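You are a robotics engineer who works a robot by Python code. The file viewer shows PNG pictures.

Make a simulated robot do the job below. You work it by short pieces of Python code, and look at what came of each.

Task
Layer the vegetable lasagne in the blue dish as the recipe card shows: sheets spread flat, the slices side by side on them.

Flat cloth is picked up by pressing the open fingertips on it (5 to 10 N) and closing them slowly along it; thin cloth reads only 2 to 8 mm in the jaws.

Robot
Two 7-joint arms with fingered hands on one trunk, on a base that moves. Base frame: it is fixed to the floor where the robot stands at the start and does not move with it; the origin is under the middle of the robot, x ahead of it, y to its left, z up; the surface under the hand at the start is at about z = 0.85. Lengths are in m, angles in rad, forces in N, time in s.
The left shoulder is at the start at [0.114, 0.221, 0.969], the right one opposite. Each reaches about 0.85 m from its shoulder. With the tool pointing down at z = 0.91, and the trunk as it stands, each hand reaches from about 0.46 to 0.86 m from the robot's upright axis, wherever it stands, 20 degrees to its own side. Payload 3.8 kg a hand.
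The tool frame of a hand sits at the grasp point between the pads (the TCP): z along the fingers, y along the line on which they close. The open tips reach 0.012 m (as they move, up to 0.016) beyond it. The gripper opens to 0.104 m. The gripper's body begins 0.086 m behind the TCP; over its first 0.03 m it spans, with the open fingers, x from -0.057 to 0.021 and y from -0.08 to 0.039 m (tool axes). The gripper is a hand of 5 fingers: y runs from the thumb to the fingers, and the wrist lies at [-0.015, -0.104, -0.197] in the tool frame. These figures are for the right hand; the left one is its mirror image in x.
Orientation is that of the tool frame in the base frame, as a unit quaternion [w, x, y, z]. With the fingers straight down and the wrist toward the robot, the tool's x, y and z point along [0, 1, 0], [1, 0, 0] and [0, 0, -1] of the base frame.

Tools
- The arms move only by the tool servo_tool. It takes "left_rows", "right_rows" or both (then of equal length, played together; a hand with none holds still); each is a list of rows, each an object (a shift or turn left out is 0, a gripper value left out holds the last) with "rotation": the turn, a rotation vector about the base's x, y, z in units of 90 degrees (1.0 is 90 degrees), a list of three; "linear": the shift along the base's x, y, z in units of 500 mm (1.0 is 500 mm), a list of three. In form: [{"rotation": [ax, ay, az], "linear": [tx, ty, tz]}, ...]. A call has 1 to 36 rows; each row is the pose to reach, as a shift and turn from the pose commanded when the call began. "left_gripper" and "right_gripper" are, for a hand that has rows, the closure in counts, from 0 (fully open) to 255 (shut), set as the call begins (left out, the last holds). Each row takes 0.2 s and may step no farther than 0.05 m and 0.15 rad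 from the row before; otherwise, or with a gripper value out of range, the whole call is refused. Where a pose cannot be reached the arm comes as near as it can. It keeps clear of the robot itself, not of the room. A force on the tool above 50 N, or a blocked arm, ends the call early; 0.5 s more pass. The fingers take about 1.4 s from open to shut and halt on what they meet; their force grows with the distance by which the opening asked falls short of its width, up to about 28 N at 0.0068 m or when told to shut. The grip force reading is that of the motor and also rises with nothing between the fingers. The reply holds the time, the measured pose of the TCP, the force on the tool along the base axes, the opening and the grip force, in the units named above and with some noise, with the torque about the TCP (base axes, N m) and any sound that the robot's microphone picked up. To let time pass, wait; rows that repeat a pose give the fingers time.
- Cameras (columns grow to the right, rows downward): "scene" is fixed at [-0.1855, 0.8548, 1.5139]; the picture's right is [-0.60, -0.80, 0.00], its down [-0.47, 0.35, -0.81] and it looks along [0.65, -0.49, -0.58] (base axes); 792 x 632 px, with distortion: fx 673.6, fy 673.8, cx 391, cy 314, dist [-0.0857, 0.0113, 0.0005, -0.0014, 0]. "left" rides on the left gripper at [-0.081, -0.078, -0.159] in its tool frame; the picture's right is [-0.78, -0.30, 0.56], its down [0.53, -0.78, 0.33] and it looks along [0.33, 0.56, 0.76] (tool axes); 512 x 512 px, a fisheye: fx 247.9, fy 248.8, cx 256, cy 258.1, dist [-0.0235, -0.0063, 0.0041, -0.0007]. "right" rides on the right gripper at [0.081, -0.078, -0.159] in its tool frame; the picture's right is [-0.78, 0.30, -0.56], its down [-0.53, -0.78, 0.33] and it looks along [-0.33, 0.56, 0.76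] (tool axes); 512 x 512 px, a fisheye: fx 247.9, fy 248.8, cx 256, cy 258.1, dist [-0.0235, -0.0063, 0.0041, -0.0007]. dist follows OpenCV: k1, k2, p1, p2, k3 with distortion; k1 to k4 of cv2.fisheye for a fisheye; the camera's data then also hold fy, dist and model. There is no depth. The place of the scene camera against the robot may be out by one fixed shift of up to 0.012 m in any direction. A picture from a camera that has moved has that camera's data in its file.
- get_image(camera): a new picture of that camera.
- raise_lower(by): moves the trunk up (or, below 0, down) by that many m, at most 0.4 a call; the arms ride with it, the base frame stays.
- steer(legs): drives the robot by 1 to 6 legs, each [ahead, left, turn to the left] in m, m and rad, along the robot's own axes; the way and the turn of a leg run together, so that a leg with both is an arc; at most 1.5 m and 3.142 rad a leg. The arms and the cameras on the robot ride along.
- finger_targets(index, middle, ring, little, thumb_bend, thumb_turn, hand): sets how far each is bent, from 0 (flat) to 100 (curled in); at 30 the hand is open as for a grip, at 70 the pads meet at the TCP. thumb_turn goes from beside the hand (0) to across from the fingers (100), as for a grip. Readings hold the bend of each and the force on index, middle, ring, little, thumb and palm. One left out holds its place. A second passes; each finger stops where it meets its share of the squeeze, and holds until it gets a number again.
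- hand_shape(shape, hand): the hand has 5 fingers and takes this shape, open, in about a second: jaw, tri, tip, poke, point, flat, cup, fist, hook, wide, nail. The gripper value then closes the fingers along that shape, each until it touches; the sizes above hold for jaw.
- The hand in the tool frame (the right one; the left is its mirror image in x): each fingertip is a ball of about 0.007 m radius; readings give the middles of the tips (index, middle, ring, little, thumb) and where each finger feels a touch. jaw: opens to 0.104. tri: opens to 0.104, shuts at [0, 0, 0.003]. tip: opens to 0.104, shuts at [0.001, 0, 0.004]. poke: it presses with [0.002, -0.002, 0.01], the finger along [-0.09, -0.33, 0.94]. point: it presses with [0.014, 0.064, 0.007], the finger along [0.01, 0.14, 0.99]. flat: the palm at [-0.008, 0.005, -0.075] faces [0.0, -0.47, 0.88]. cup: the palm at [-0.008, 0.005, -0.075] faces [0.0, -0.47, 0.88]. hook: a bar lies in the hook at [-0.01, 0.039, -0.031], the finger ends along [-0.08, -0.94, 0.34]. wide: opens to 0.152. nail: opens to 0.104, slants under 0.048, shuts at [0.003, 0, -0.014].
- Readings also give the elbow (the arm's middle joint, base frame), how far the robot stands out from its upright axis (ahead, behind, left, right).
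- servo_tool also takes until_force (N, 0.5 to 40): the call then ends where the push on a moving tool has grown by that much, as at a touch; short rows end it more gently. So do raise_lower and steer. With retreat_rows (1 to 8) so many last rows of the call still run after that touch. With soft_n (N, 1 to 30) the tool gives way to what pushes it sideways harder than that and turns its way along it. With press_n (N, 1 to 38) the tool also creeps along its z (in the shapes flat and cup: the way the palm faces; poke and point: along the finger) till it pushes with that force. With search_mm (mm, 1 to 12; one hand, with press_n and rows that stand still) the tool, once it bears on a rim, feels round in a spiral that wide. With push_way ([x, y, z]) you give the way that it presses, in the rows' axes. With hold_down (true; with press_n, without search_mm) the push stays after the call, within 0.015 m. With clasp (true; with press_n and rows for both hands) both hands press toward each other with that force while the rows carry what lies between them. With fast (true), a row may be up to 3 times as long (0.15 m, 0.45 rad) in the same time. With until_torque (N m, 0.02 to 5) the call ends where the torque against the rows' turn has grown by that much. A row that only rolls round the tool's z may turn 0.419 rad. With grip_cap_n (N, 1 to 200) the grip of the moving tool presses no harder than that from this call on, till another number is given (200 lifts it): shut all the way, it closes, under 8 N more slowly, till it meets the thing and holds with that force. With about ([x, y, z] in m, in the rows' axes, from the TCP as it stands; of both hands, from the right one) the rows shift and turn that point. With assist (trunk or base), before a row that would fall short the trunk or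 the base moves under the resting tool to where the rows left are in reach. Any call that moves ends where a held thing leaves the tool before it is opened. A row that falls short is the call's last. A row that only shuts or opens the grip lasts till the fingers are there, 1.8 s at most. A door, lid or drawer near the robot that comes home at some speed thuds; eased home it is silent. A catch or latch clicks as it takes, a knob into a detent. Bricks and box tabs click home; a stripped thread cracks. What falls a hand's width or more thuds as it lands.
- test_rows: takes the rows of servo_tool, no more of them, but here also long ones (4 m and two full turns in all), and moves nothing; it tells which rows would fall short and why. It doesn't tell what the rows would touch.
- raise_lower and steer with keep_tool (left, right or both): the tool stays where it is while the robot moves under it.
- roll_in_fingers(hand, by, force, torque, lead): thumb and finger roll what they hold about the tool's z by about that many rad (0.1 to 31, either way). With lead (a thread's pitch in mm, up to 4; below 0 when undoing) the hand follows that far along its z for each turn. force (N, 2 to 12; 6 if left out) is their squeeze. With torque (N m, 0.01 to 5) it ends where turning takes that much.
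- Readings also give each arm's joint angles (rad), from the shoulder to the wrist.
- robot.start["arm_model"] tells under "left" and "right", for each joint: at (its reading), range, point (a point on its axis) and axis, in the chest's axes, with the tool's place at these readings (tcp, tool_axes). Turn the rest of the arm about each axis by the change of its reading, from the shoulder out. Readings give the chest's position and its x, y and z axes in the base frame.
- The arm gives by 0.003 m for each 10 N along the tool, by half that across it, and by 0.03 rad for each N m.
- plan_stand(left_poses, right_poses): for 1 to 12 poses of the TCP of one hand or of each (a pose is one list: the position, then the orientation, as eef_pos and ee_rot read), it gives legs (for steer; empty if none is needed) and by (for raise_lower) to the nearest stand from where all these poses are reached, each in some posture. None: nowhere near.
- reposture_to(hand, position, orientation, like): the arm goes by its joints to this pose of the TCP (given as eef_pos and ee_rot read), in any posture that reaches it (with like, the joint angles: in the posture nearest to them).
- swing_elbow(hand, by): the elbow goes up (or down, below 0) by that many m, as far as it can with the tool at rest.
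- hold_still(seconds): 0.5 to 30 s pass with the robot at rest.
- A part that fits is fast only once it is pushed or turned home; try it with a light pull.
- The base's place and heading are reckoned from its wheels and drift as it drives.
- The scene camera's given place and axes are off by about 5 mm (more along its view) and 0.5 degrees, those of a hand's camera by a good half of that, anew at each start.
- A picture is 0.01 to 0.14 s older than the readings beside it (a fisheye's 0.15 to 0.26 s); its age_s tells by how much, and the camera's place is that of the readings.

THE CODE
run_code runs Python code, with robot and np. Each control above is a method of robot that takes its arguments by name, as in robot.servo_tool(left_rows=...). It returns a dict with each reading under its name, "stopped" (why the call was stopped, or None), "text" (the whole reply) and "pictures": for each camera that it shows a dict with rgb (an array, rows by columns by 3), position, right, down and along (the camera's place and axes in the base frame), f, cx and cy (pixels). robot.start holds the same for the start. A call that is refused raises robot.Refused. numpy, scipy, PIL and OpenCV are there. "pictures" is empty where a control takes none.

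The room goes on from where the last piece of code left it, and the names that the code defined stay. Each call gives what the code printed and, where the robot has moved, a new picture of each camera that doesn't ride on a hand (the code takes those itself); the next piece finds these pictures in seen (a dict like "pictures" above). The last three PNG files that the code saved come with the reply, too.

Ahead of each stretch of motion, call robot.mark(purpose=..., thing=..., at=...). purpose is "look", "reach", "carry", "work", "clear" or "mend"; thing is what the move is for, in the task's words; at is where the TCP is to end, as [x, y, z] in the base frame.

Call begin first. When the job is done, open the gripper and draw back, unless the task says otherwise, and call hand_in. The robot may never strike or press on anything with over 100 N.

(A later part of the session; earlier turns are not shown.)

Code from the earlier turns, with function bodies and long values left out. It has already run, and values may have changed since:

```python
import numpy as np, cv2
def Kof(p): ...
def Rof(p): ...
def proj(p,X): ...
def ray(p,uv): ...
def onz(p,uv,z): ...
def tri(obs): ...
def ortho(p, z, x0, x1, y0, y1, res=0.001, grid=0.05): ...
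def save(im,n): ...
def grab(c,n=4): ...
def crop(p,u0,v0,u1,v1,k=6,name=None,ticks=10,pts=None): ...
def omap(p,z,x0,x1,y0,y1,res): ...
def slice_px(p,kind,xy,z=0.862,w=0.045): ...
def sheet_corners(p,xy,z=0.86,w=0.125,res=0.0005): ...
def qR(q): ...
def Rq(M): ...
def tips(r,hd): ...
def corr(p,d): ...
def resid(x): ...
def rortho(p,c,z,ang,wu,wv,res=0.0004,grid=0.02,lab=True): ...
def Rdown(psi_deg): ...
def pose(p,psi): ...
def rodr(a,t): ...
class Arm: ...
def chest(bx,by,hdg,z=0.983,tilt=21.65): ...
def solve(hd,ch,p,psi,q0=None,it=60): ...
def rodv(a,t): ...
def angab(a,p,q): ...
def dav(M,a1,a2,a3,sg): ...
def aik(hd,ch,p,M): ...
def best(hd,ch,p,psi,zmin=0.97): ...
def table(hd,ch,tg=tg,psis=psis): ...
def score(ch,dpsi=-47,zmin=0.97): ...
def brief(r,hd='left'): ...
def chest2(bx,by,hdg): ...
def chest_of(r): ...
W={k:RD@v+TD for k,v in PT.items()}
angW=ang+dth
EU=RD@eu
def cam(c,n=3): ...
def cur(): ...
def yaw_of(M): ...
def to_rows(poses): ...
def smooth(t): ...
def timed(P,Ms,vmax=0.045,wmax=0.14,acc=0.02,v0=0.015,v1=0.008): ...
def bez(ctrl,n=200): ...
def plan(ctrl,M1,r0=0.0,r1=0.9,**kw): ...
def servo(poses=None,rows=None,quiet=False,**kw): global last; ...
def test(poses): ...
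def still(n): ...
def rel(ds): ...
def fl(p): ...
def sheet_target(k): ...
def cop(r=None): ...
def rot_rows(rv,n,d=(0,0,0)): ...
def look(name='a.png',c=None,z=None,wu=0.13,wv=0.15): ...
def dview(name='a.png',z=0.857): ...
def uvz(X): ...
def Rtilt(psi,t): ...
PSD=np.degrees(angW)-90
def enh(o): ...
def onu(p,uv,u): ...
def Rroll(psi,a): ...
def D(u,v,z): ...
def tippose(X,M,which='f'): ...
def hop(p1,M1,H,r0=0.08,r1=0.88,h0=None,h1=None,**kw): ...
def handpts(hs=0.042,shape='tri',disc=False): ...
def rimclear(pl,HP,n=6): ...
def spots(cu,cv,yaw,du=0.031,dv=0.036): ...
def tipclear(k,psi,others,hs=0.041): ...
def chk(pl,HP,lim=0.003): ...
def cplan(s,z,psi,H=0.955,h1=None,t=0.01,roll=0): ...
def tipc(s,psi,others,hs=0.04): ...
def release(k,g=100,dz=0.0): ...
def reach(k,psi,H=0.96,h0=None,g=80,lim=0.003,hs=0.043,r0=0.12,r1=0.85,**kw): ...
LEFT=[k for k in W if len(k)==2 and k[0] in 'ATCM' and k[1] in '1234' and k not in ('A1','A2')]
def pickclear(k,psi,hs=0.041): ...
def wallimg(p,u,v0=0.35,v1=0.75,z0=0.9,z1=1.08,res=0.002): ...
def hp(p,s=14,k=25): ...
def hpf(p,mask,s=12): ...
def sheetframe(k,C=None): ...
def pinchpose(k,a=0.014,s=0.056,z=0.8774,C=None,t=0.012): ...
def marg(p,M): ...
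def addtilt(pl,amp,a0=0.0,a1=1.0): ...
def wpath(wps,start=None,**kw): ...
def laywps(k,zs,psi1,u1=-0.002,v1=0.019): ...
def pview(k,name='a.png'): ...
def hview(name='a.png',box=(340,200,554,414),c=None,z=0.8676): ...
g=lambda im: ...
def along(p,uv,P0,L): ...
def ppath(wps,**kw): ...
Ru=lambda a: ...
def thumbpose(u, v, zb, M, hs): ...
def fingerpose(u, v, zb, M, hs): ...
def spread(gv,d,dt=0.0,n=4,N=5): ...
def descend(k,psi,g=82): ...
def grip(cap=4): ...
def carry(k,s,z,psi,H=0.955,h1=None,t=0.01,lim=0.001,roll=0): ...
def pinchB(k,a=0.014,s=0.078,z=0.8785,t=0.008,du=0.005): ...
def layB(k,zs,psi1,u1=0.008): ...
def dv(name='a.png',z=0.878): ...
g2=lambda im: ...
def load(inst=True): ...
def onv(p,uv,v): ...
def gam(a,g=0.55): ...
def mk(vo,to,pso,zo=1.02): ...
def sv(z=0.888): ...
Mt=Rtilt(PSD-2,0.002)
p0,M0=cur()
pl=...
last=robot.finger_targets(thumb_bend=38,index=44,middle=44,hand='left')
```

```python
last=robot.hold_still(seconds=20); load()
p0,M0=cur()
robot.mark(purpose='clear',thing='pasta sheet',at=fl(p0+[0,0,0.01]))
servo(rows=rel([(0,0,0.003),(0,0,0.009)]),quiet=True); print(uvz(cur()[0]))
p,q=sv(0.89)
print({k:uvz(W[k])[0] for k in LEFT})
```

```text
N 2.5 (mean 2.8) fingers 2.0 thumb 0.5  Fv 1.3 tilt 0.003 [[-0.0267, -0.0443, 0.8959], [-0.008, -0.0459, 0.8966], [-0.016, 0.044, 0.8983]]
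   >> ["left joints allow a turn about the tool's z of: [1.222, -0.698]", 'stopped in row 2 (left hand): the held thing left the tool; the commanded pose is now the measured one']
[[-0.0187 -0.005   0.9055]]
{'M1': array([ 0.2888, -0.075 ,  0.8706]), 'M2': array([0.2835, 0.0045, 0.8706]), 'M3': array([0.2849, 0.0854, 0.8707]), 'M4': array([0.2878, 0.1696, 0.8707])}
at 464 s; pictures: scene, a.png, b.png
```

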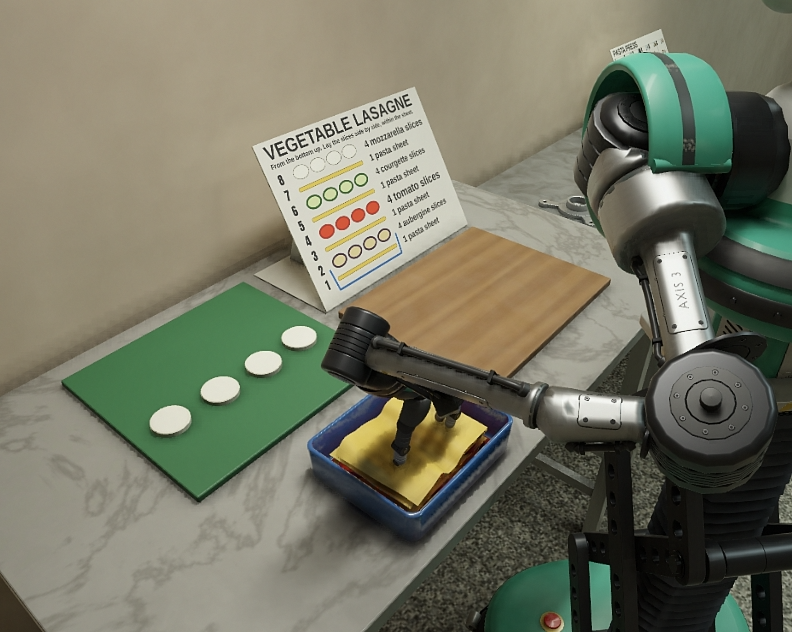

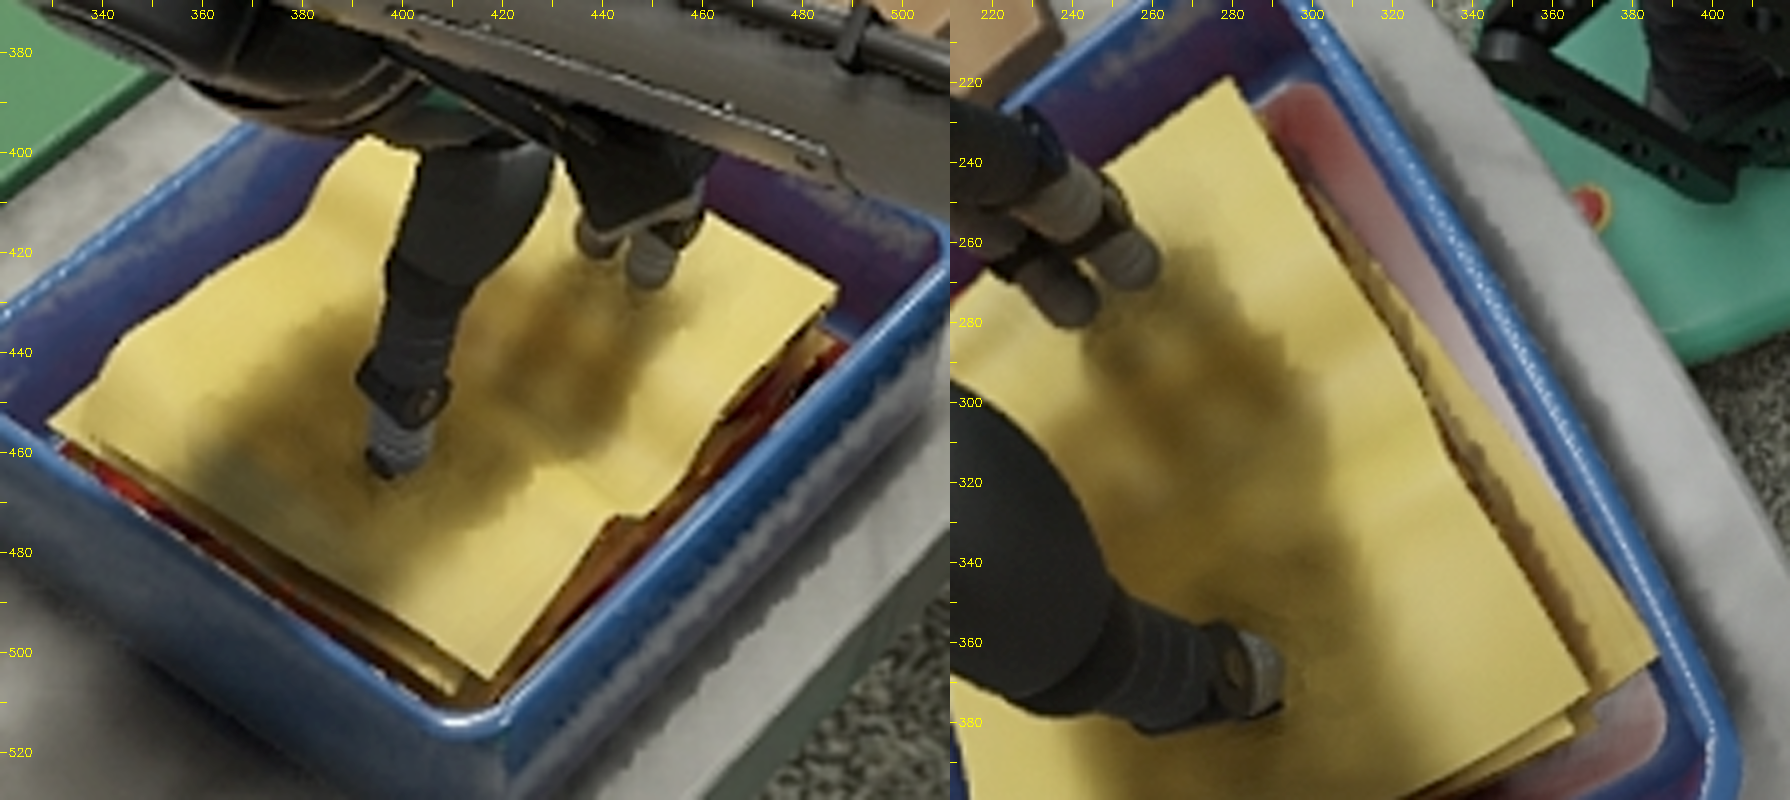

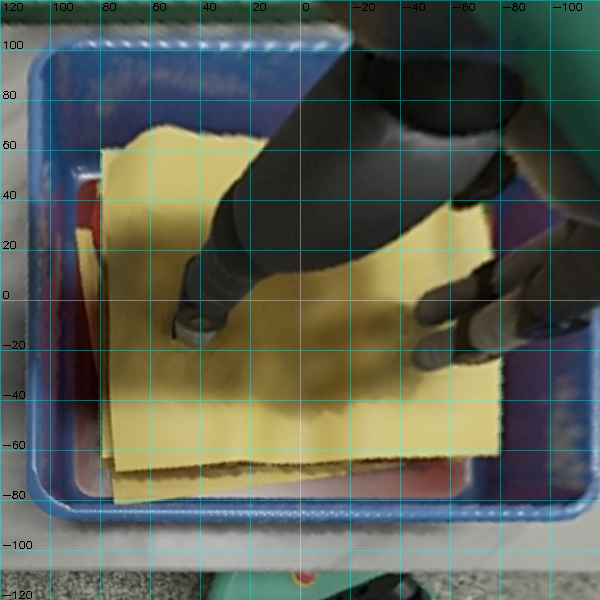

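```python
c=reach('M4',-38,H=0.955,h0=0.95,g=84,hs=0.041)
p=cam('left',1); q=cam('scene',1)
save(np.hstack([crop(p,190,220,390,420,4,ticks=10),crop(q,310,365,520,565,4,ticks=10)]),'a.png')
save(rortho(p,W['M3'],0.8707,angW,0.06,0.13),'b.png')
```

```text
rows 13 rim 0.033 every row is in reach
t 466.9 stop None pos [0.5237, 0.6957, 0.8748] F [0.6, 0.8, 2.2] w 0.0716 gf 0.0 ff [0.1, 0.0, 0.0, 0.0, 1.1, 0.0] elbow [0.2357, 0.5288, 1.1253] q [-0.586, 0.901, 1.201, 0.733, 1.564, -1.401, -1.552]
   >> ["left joints allow a turn about the tool's z of: [0.175, -3.491]"]
at 467 s; pictures: scene, a.png, b.png
```

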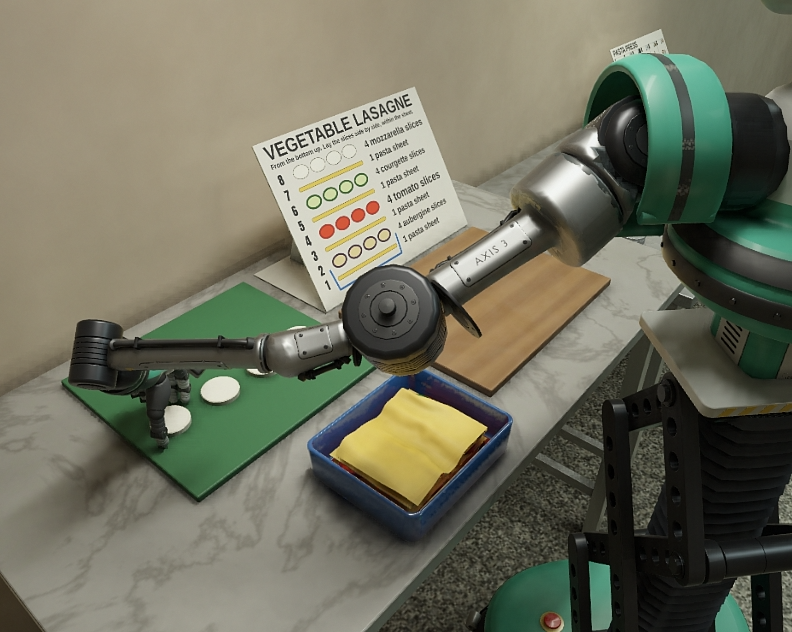

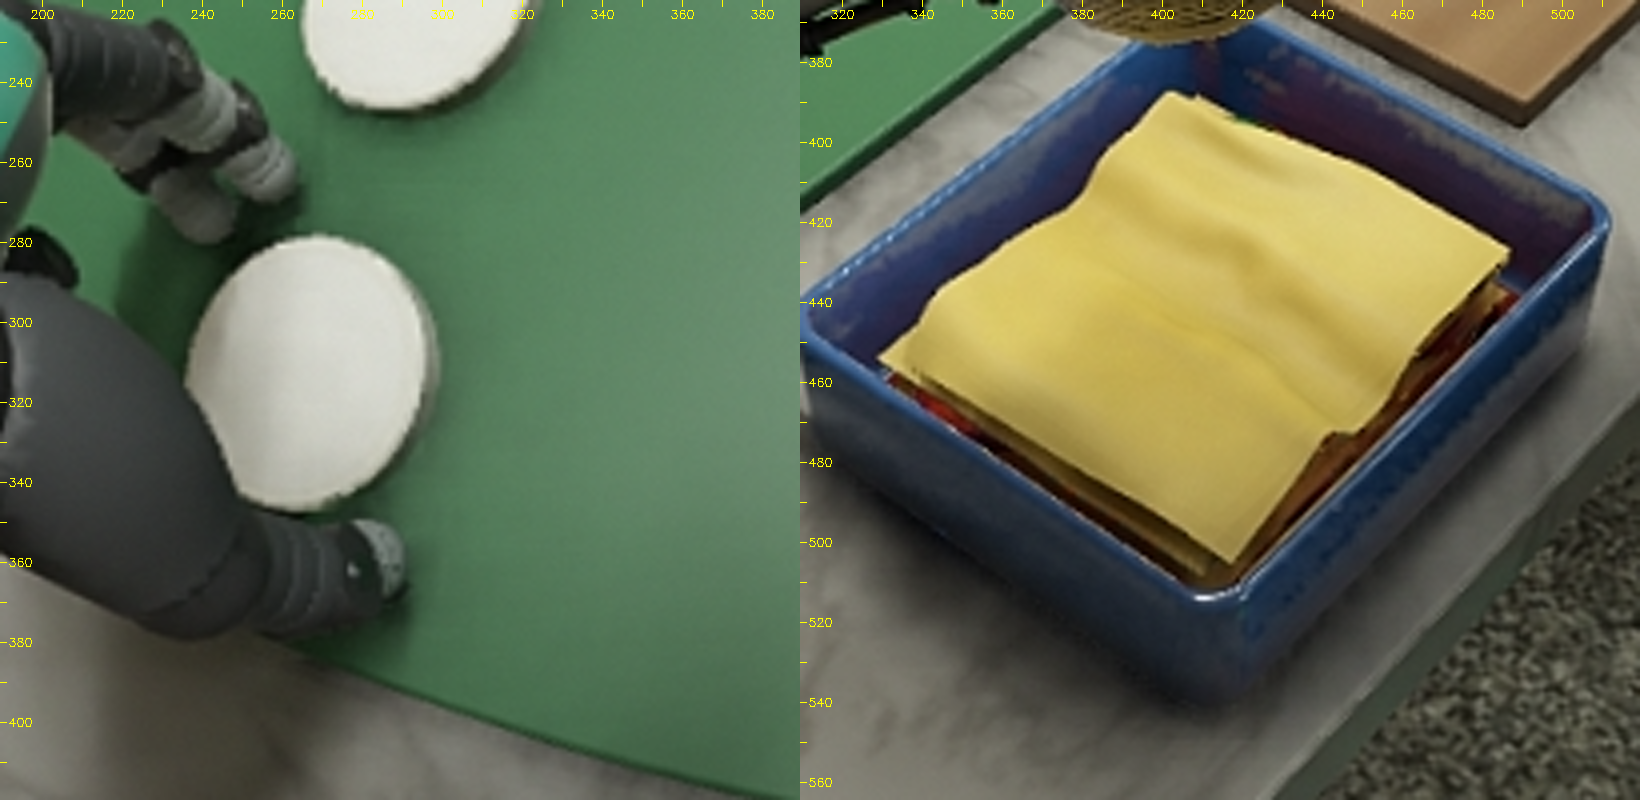

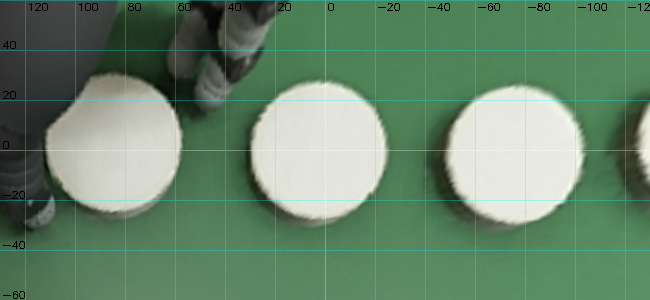

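```python
SP={'n+':np.array([-0.028,0.038]),'f+':np.array([0.034,0.043]),'n-':np.array([-0.028,-0.043]),'f-':np.array([0.034,-0.043])}
grip(); LEFT.remove('M4')
carry('M4',SP['n+'],0.9035,-40,H=0.96,h1=0.955)
dv(z=0.897)
```

```text
t 468.9 stop None pos [0.5223, 0.6955, 0.8738] F [-0.1, -0.6, 1.6] w 0.0459 gf 3.9 ff [1.2, 1.7, 0.0, 0.0, 4.2, 0.0] elbow [0.2357, 0.5288, 1.1253] q [-0.59, 0.899, 1.203, 0.737, 1.562, -1.401, -1.55]
   >> ["left joints allow a turn about the tool's z of: [0.175, -3.491]"]
  rows 13 rim 0.028 every row is in reach
t 472.0 stop None pos [0.2422, 0.4957, 0.9044] F [-0.5, 0.6, -0.5] w 0.0396 gf 3.6 ff [1.5, 1.8, 0.0, 0.0, 3.4, 0.0] elbow [-0.0668, 0.3524, 1.116] q [-1.037, -0.318, 1.367, 2.166, 1.627, -1.442, -1.426]
   >> ["left joints allow a turn about the tool's z of: [1.745, 0.0]"]
   F tool [ 0.1 -0.8  0.5] T tool [-0.01  0.01  0.02]  tilt [-0.001  0.006] tips [[-0.0079, 0.0233, 0.0042], [0.0097, 0.0255, 0.0039], [0.0251, -0.0059, -0.0625], [0.0362, -0.0071, -0.0684], [0.0005, -0.0329, 0.003]] tipz [0.8934 0.8937 0.9598 0.9657 0.8942]
at 472 s; pictures: scene, a.png
```

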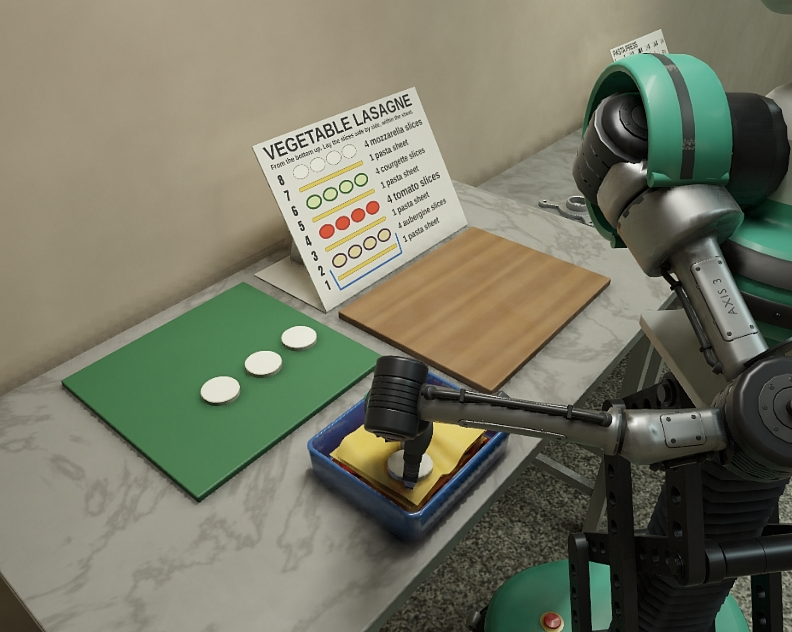

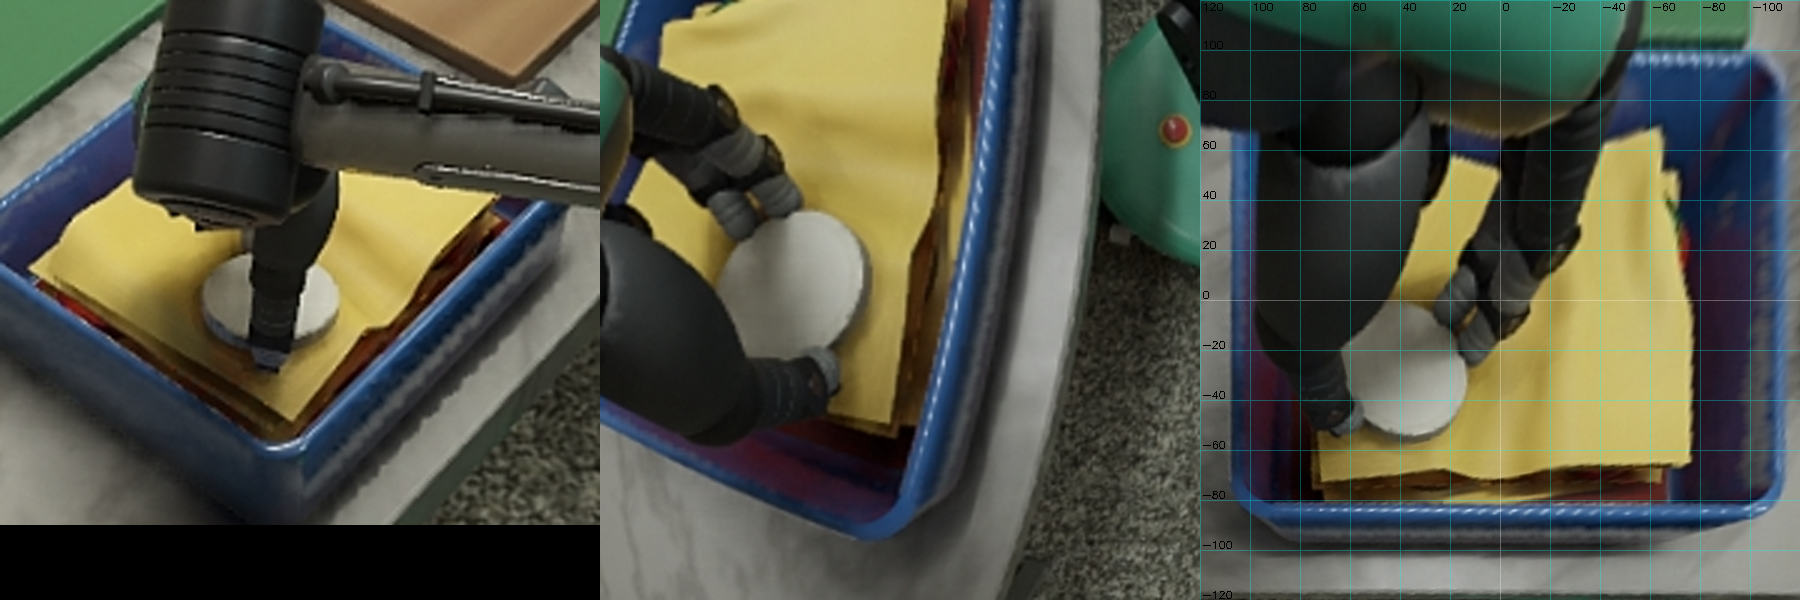

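```python
release('M4',g=100,dz=-0.001)
p,q=dv(z=0.897)
```

```text
t 473.0 stop None pos [0.2437, 0.4953, 0.902] F [0.1, -1.1, 0.2] w 0.0556 gf 0.1 ff [0.0, 0.0, 0.0, 0.0, 0.0, 0.1] elbow [-0.0721, 0.3529, 1.1294] q [-1.061, -0.311, 1.34, 2.162, 1.635, -1.414, -1.428]
   >> ["left joints allow a turn about the tool's z of: [1.745, 0.0]"]
   F tool [-0.8  0.8 -0.2] T tool [-0.04  0.    0.  ]  tilt [-0.001  0.006] tips [[-0.01, 0.0332, 0.0046], [0.0085, 0.0343, 0.003], [0.0247, -0.0059, -0.0611], [0.0371, -0.0069, -0.0668], [0.0009, -0.0404, 0.003]] tipz [0.8906 0.8922 0.956  0.9617 0.8917]
at 473 s; pictures: scene, a.png
```

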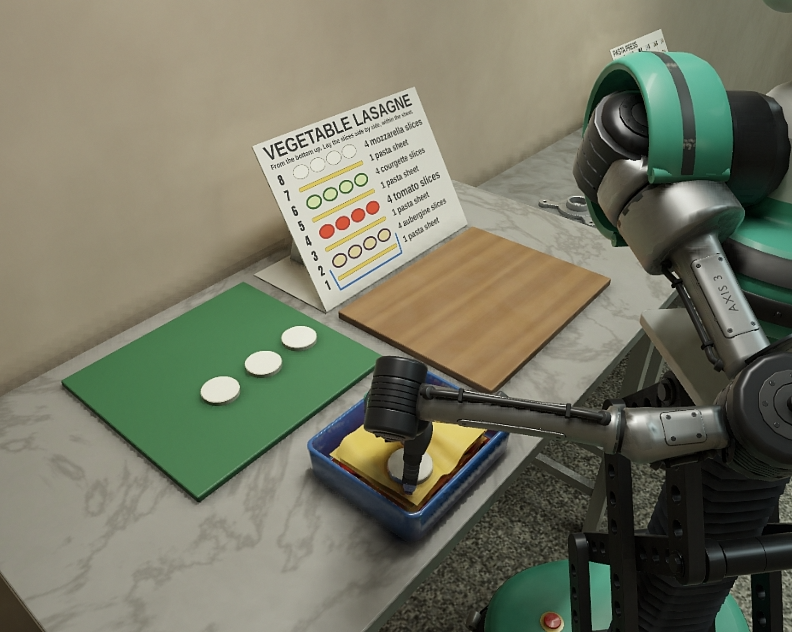

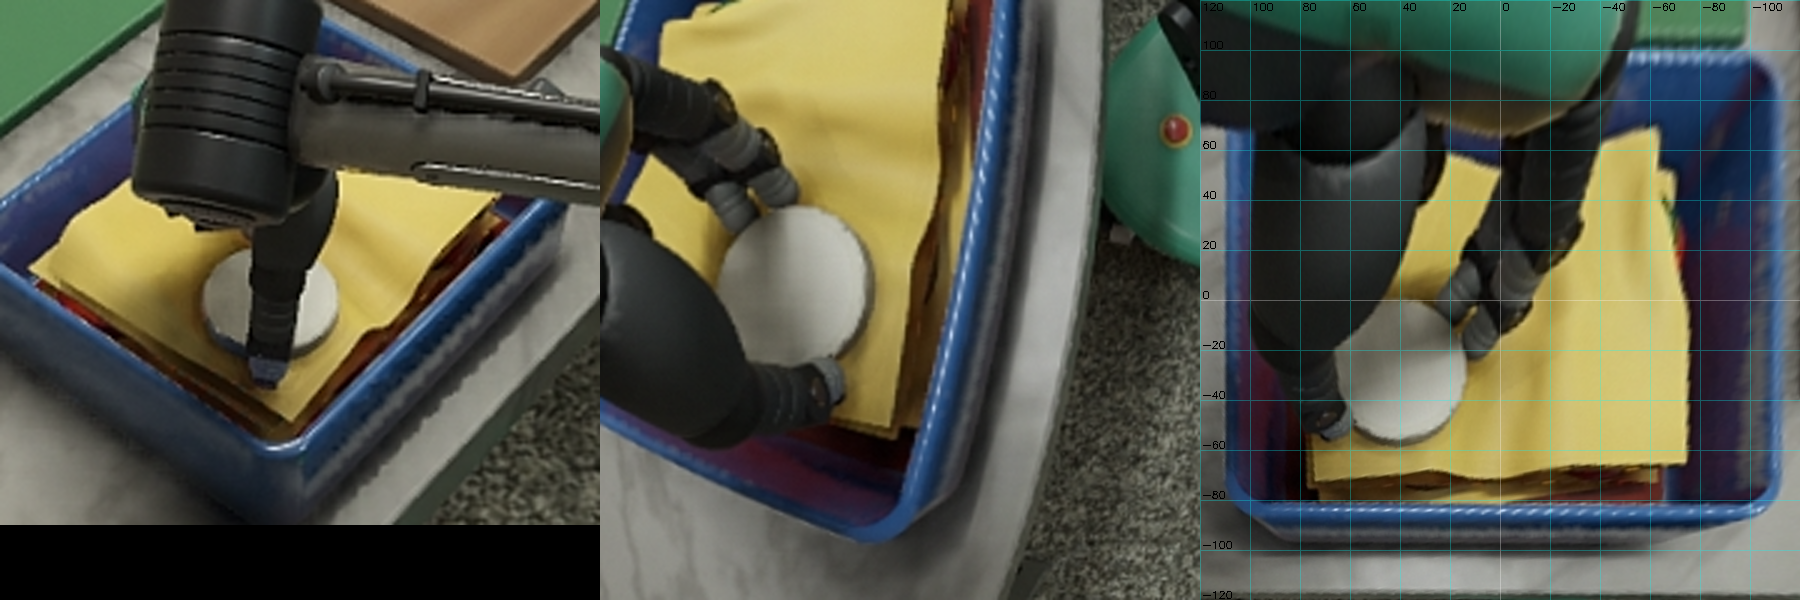

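```python
c=reach('M3',-38,H=0.958,h0=0.953,g=84,hs=0.041,lim=0.0)
p=cam('left',1); save(crop(p,190,220,390,420,3,ticks=10),'b.png')
grip(cap=3); LEFT.remove('M3')
carry('M3',np.array([0.035,0.043]),0.9035,-38,H=0.96,h1=0.955)
p,q=dv(z=0.897)
```

```text
rows 12 rim 0.024 every row is in reach
t 476.0 stop None pos [0.5367, 0.6121, 0.8743] F [0.0, 0.4, 2.9] w 0.07 gf 0.0 ff [0.0, 1.6, 0.1, 0.0, 0.6, 0.0] elbow [0.1875, 0.5088, 1.0886] q [-0.62, 0.689, 1.155, 1.223, 1.487, -1.328, -1.253]
   >> ["left joints allow a turn about the tool's z of: [1.047, -4.189]"]
t 477.4 stop None pos [0.5353, 0.6144, 0.8738] F [-0.1, 0.4, -0.4] w 0.0489 gf 3.0 ff [1.1, 0.1, 0.0, 0.0, 1.1, 0.1] elbow [0.1863, 0.5109, 1.0917] q [-0.621, 0.689, 1.159, 1.225, 1.489, -1.33, -1.253]
   >> ["left joints allow a turn about the tool's z of: [1.047, -4.189]"]
  rows 11 rim 0.01 every row is in reach
t 480.1 stop None pos [0.3043, 0.5151, 0.9032] F [0.4, -0.8, -0.5] w 0.0454 gf 3.2 ff [1.4, 0.9, 0.1, 0.1, 2.0, 0.0] elbow [-0.0394, 0.4069, 1.113] q [-1.021, -0.112, 1.316, 2.087, 1.602, -1.354, -1.272]
   >> ["left joints allow a turn about the tool's z of: [2.094, -0.524]"]
   F tool [-0.4  0.8  0.5] T tool [ 0.01 -0.01  0.02]  tilt [-0.002  0.008] tips [[-0.0078, 0.0279, 0.004], [0.009, 0.0294, 0.0029], [0.0248, -0.006, -0.0615], [0.0369, -0.0071, -0.0663], [0.0004, -0.0321, 0.0033]] tipz [0.8924 0.8935 0.9576 0.9624 0.8926]
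at 480 s; pictures: scene, b.png, a.png
```

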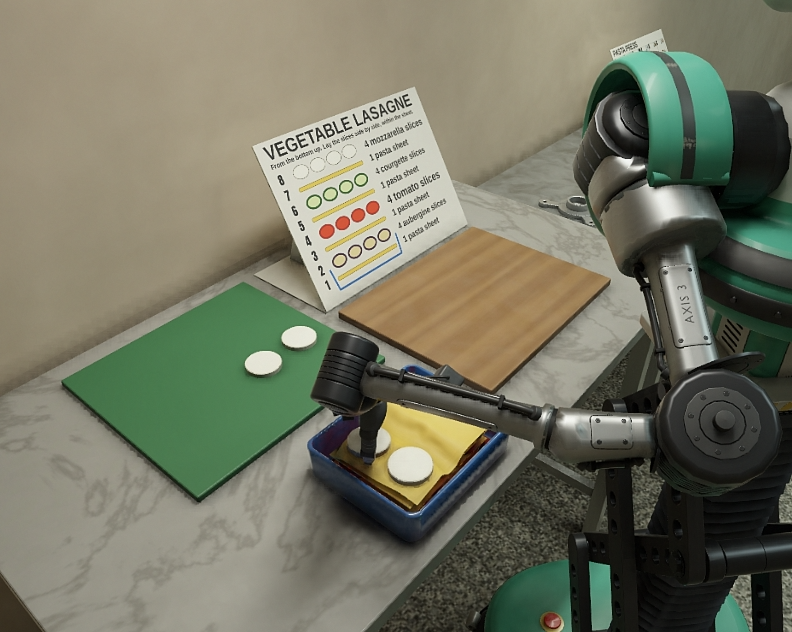

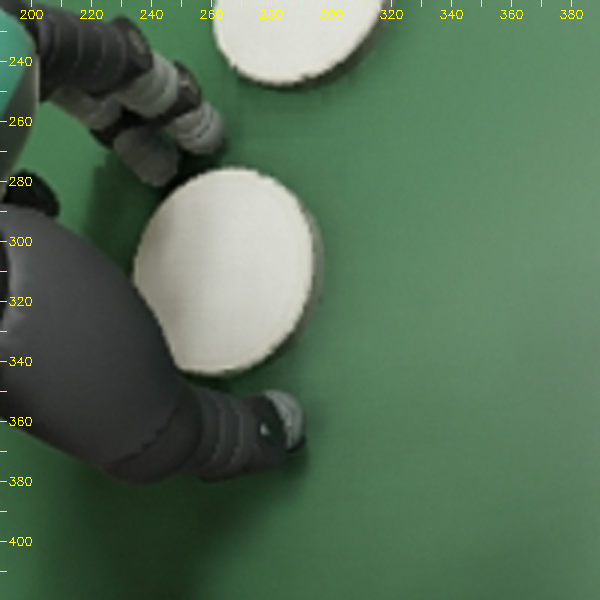

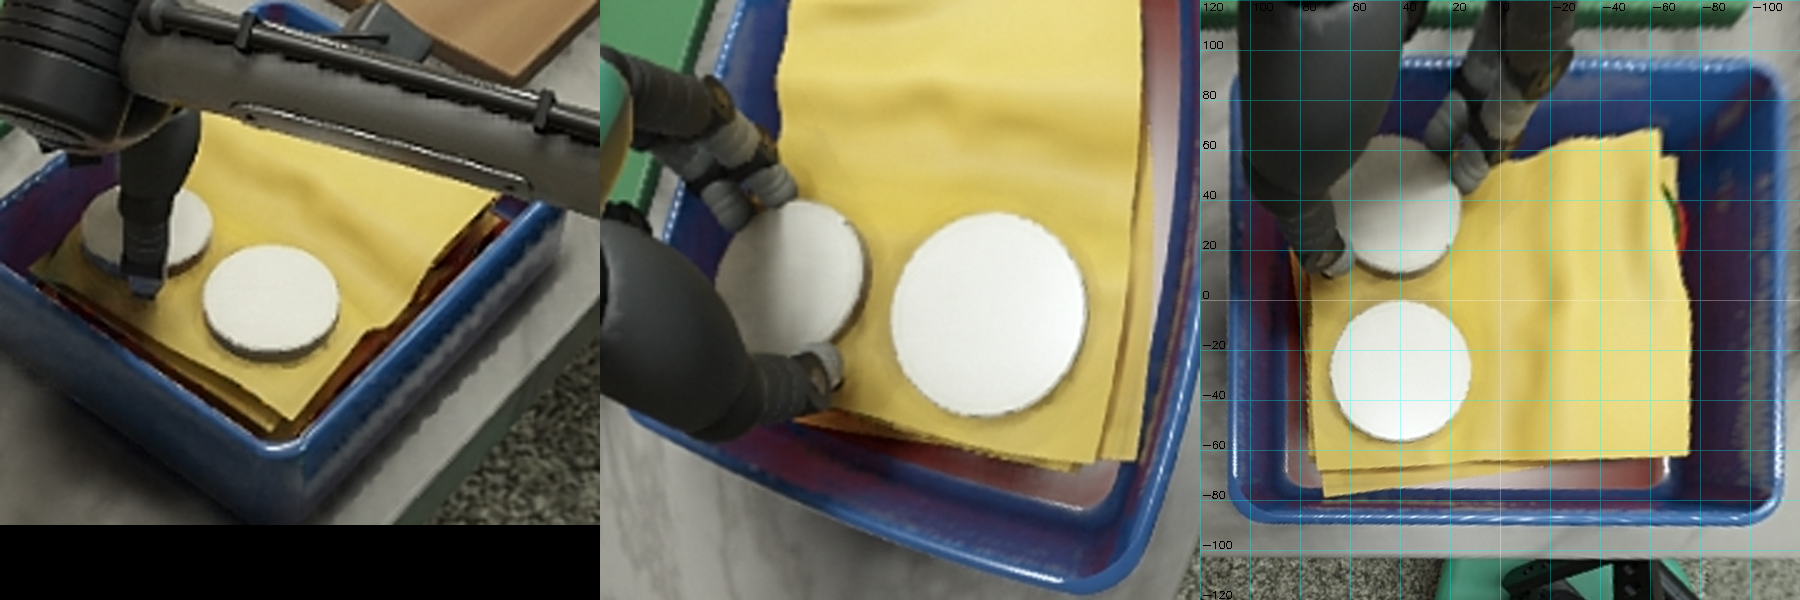

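```python
d=-0.003*EU+np.array([0,0,-0.0015])
servo(rows=rel([d]),quiet=True)
release('M3',g=100,dz=0.0)
p,q=dv(z=0.897)
c=reach('M2',-38,H=0.958,h0=0.953,g=84,hs=0.041,lim=0.0)
p=cam('left',1); save(crop(p,190,220,390,420,3,ticks=10),'b.png')
```

```text
>> ["left joints allow a turn about the tool's z of: [2.094, -0.524]"]
t 482.4 stop None pos [0.3034, 0.5146, 0.9035] F [-0.1, -0.1, 0.1] w 0.0631 gf 0.0 ff [0.0, 0.1, 0.0, 0.0, 0.0, 0.1] elbow [-0.043, 0.4074, 1.1249] q [-1.054, -0.113, 1.3, 2.091, 1.627, -1.328, -1.279]
   >> ["left joints allow a turn about the tool's z of: [2.094, -0.524]"]
   F tool [-0.1 -0.  -0.1] T tool [-0.01 -0.02 -0.03]  tilt [-0.001  0.011] tips [[-0.0076, 0.0387, 0.0041], [0.0082, 0.0392, 0.0034], [0.0252, -0.0066, -0.0566], [0.0369, -0.0074, -0.0637], [-0.0003, -0.0398, 0.0033]] tipz [0.8928 0.8935 0.953  0.9601 0.8928]
  rows 11 rim 0.007 every row is in reach
t 485.0 stop None pos [0.5515, 0.533, 0.8725] F [-0.7, 0.3, 1.9] w 0.0684 gf 0.0 ff [0.1, 0.1, 0.0, 0.1, 0.5, 0.0] elbow [0.168, 0.4967, 1.0733] q [-0.611, 0.595, 1.051, 1.513, 1.396, -1.253, -1.03]
   >> ["left joints allow a turn about the tool's z of: [2.269, -4.712]"]
at 485 s; pictures: scene, a.png, b.png
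```

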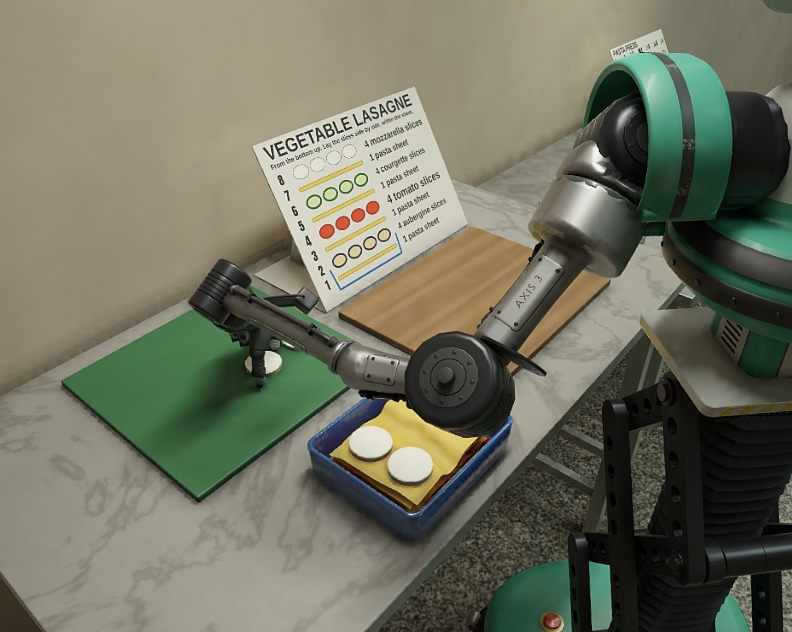

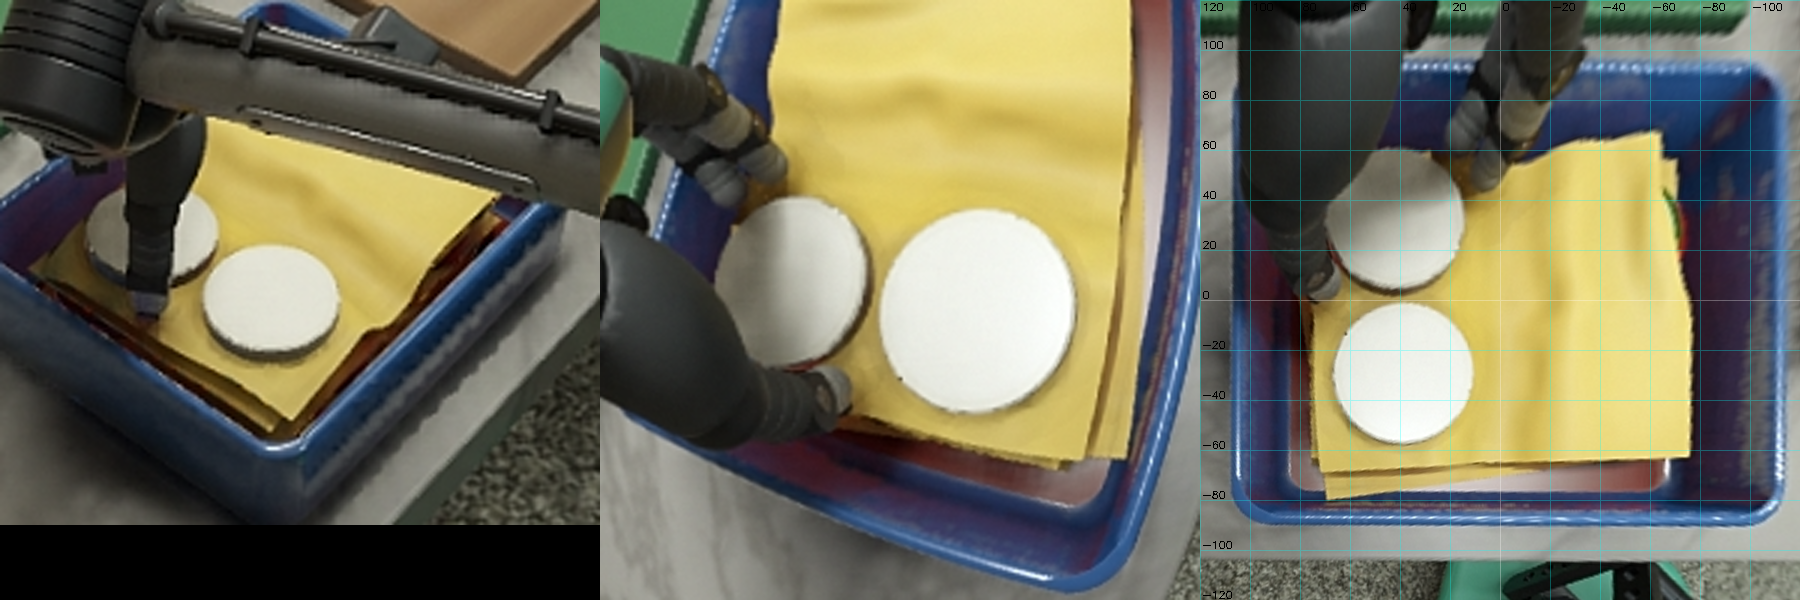

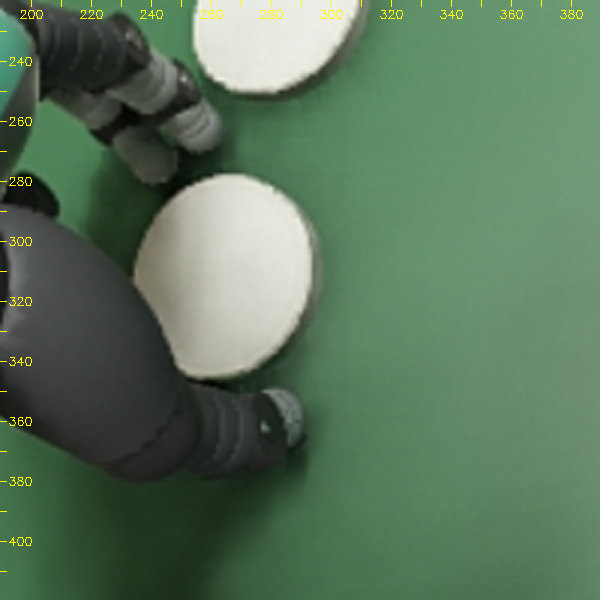

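```python
grip(cap=3); LEFT.remove('M2')
s=np.array([-0.029,-0.043])
for psi,H,h1 in [(-50,0.955,0.947),(-50,0.95,0.942),(-54,0.95,0.942),(-58,0.948,0.94)]:
    pl,c=cplan(s,0.903,psi,H=H,h1=h1)
    t=robot.test_rows(left_rows=to_rows(pl))['text'].split('\n')[0]
    print(psi,H,t,rimclear(pl,handpts(0.032,disc=True)).min())
    if 'every row' in t: break
print(np.round([uvz(a)[0] for a,b in pl],3))
carry('M2',s,0.903,psi,H=H,h1=h1)
p,q=dv(z=0.897)
```

```text
t 486.9 stop None pos [0.5521, 0.5324, 0.874] F [-0.2, 0.1, -0.3] w 0.0459 gf 2.7 ff [1.0, 1.6, 0.0, 0.0, 3.0, 0.0] elbow [0.168, 0.4967, 1.0733] q [-0.611, 0.595, 1.049, 1.513, 1.395, -1.253, -1.028]
   >> ["left joints allow a turn about the tool's z of: [2.269, -4.712]"]
-50 0.955 every row is in reach 0.012
[[ 0.282  0.003  0.886]
 [ 0.272  0.002  0.913]
 [ 0.236 -0.004  0.933]
 [ 0.194 -0.01   0.941]
 [ 0.152 -0.017  0.945]
 [ 0.109 -0.024  0.947]
 [ 0.067 -0.03   0.946]
 [ 0.027 -0.036  0.943]
 [-0.004 -0.041  0.937]
 [-0.024 -0.044  0.925]
 [-0.028 -0.045  0.91 ]
 [-0.028 -0.045  0.903]]
  rows 12 rim 0.012 every row is in reach
t 489.7 stop None pos [0.2589, 0.4166, 0.9035] F [0.4, 0.1, 0.3] w 0.0436 gf 3.5 ff [0.9, 1.5, 0.0, 0.0, 2.4, 0.0] elbow [-0.0819, 0.346, 1.1485] q [-1.15, -0.349, 1.147, 2.372, 1.578, -1.34, -1.422]
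   >> ["left joints allow a turn about the tool's z of: [2.094, 0.0]"]
   F tool [ 0.4  0.2 -0.3] T tool [-0.   -0.03 -0.  ]  tilt [-0.001  0.015] tips [[-0.0094, 0.0257, 0.0035], [0.0079, 0.0265, 0.0051], [0.0256, -0.007, -0.06], [0.0373, -0.0067, -0.0658], [-0.0015, -0.0329, 0.0028]] tipz [0.8934 0.8918 0.9564 0.9622 0.8932]
at 490 s; pictures: scene, a.png
```

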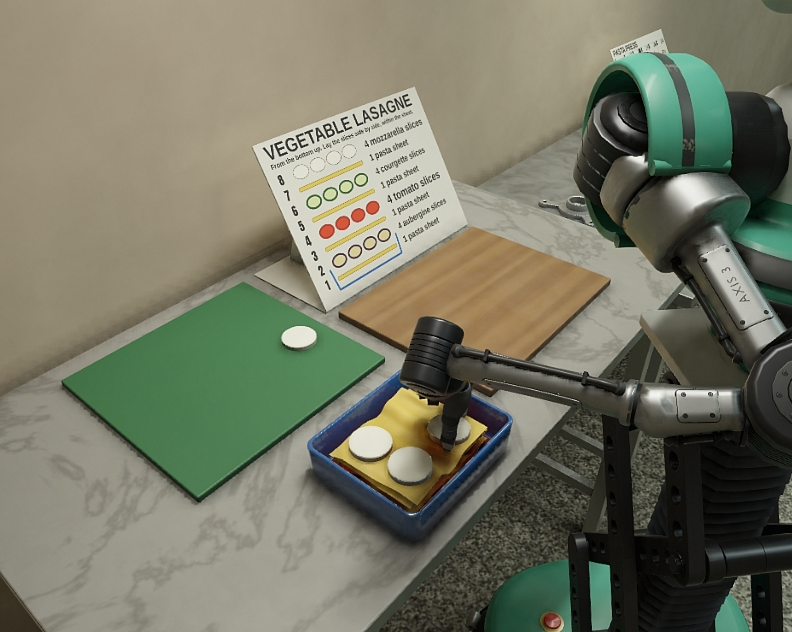

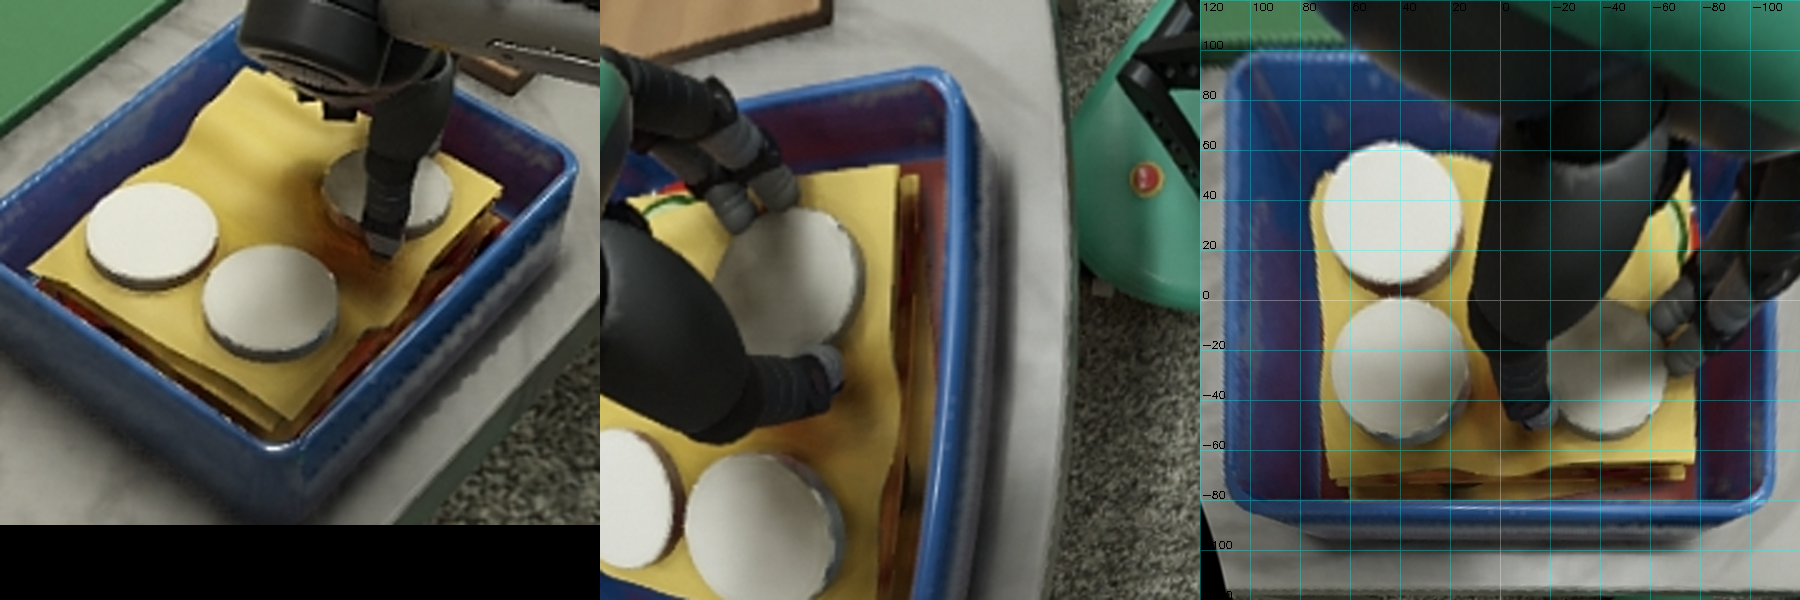

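```python
release('M2',g=100,dz=-0.0015)
p,q=dv(z=0.897)
c=reach('M1',-38,H=0.955,h0=0.948,g=84,hs=0.041,lim=0.0)
p=cam('left',1); save(crop(p,190,220,390,420,3,ticks=10),'b.png')
```

```text
t 490.6 stop None pos [0.2588, 0.4181, 0.901] F [1.1, -0.9, 0.8] w 0.0628 gf 0.0 ff [0.1, 0.1, 0.1, 0.0, 0.0, 0.1] elbow [-0.0822, 0.3479, 1.1457] q [-1.147, -0.344, 1.145, 2.367, 1.576, -1.339, -1.422]
   >> ["left joints allow a turn about the tool's z of: [2.094, 0.0]"]
   F tool [ 0.3  1.4 -0.8] T tool [ 0.04 -0.   -0.02]  tilt [-0.001  0.015] tips [[-0.0091, 0.0374, 0.0036], [0.0084, 0.0383, 0.0045], [0.025, -0.0072, -0.0558], [0.0372, -0.0095, -0.0614], [0.0001, -0.0395, 0.0033]] tipz [0.891  0.89   0.9497 0.9552 0.8901]
  rows 12 rim 0.008 every row is in reach
t 493.5 stop None pos [0.5771, 0.4583, 0.8734] F [-0.6, -0.2, 0.5] w 0.0711 gf 0.0 ff [0.0, 0.1, 0.0, 0.0, 0.0, 0.1] elbow [0.1791, 0.4864, 1.0631] q [-0.546, 0.581, 0.909, 1.67, 1.262, -1.192, -0.819]
   >> ["left joints allow a turn about the tool's z of: [2.443, -4.538]"]
at 493 s; pictures: scene, a.png, b.png
```

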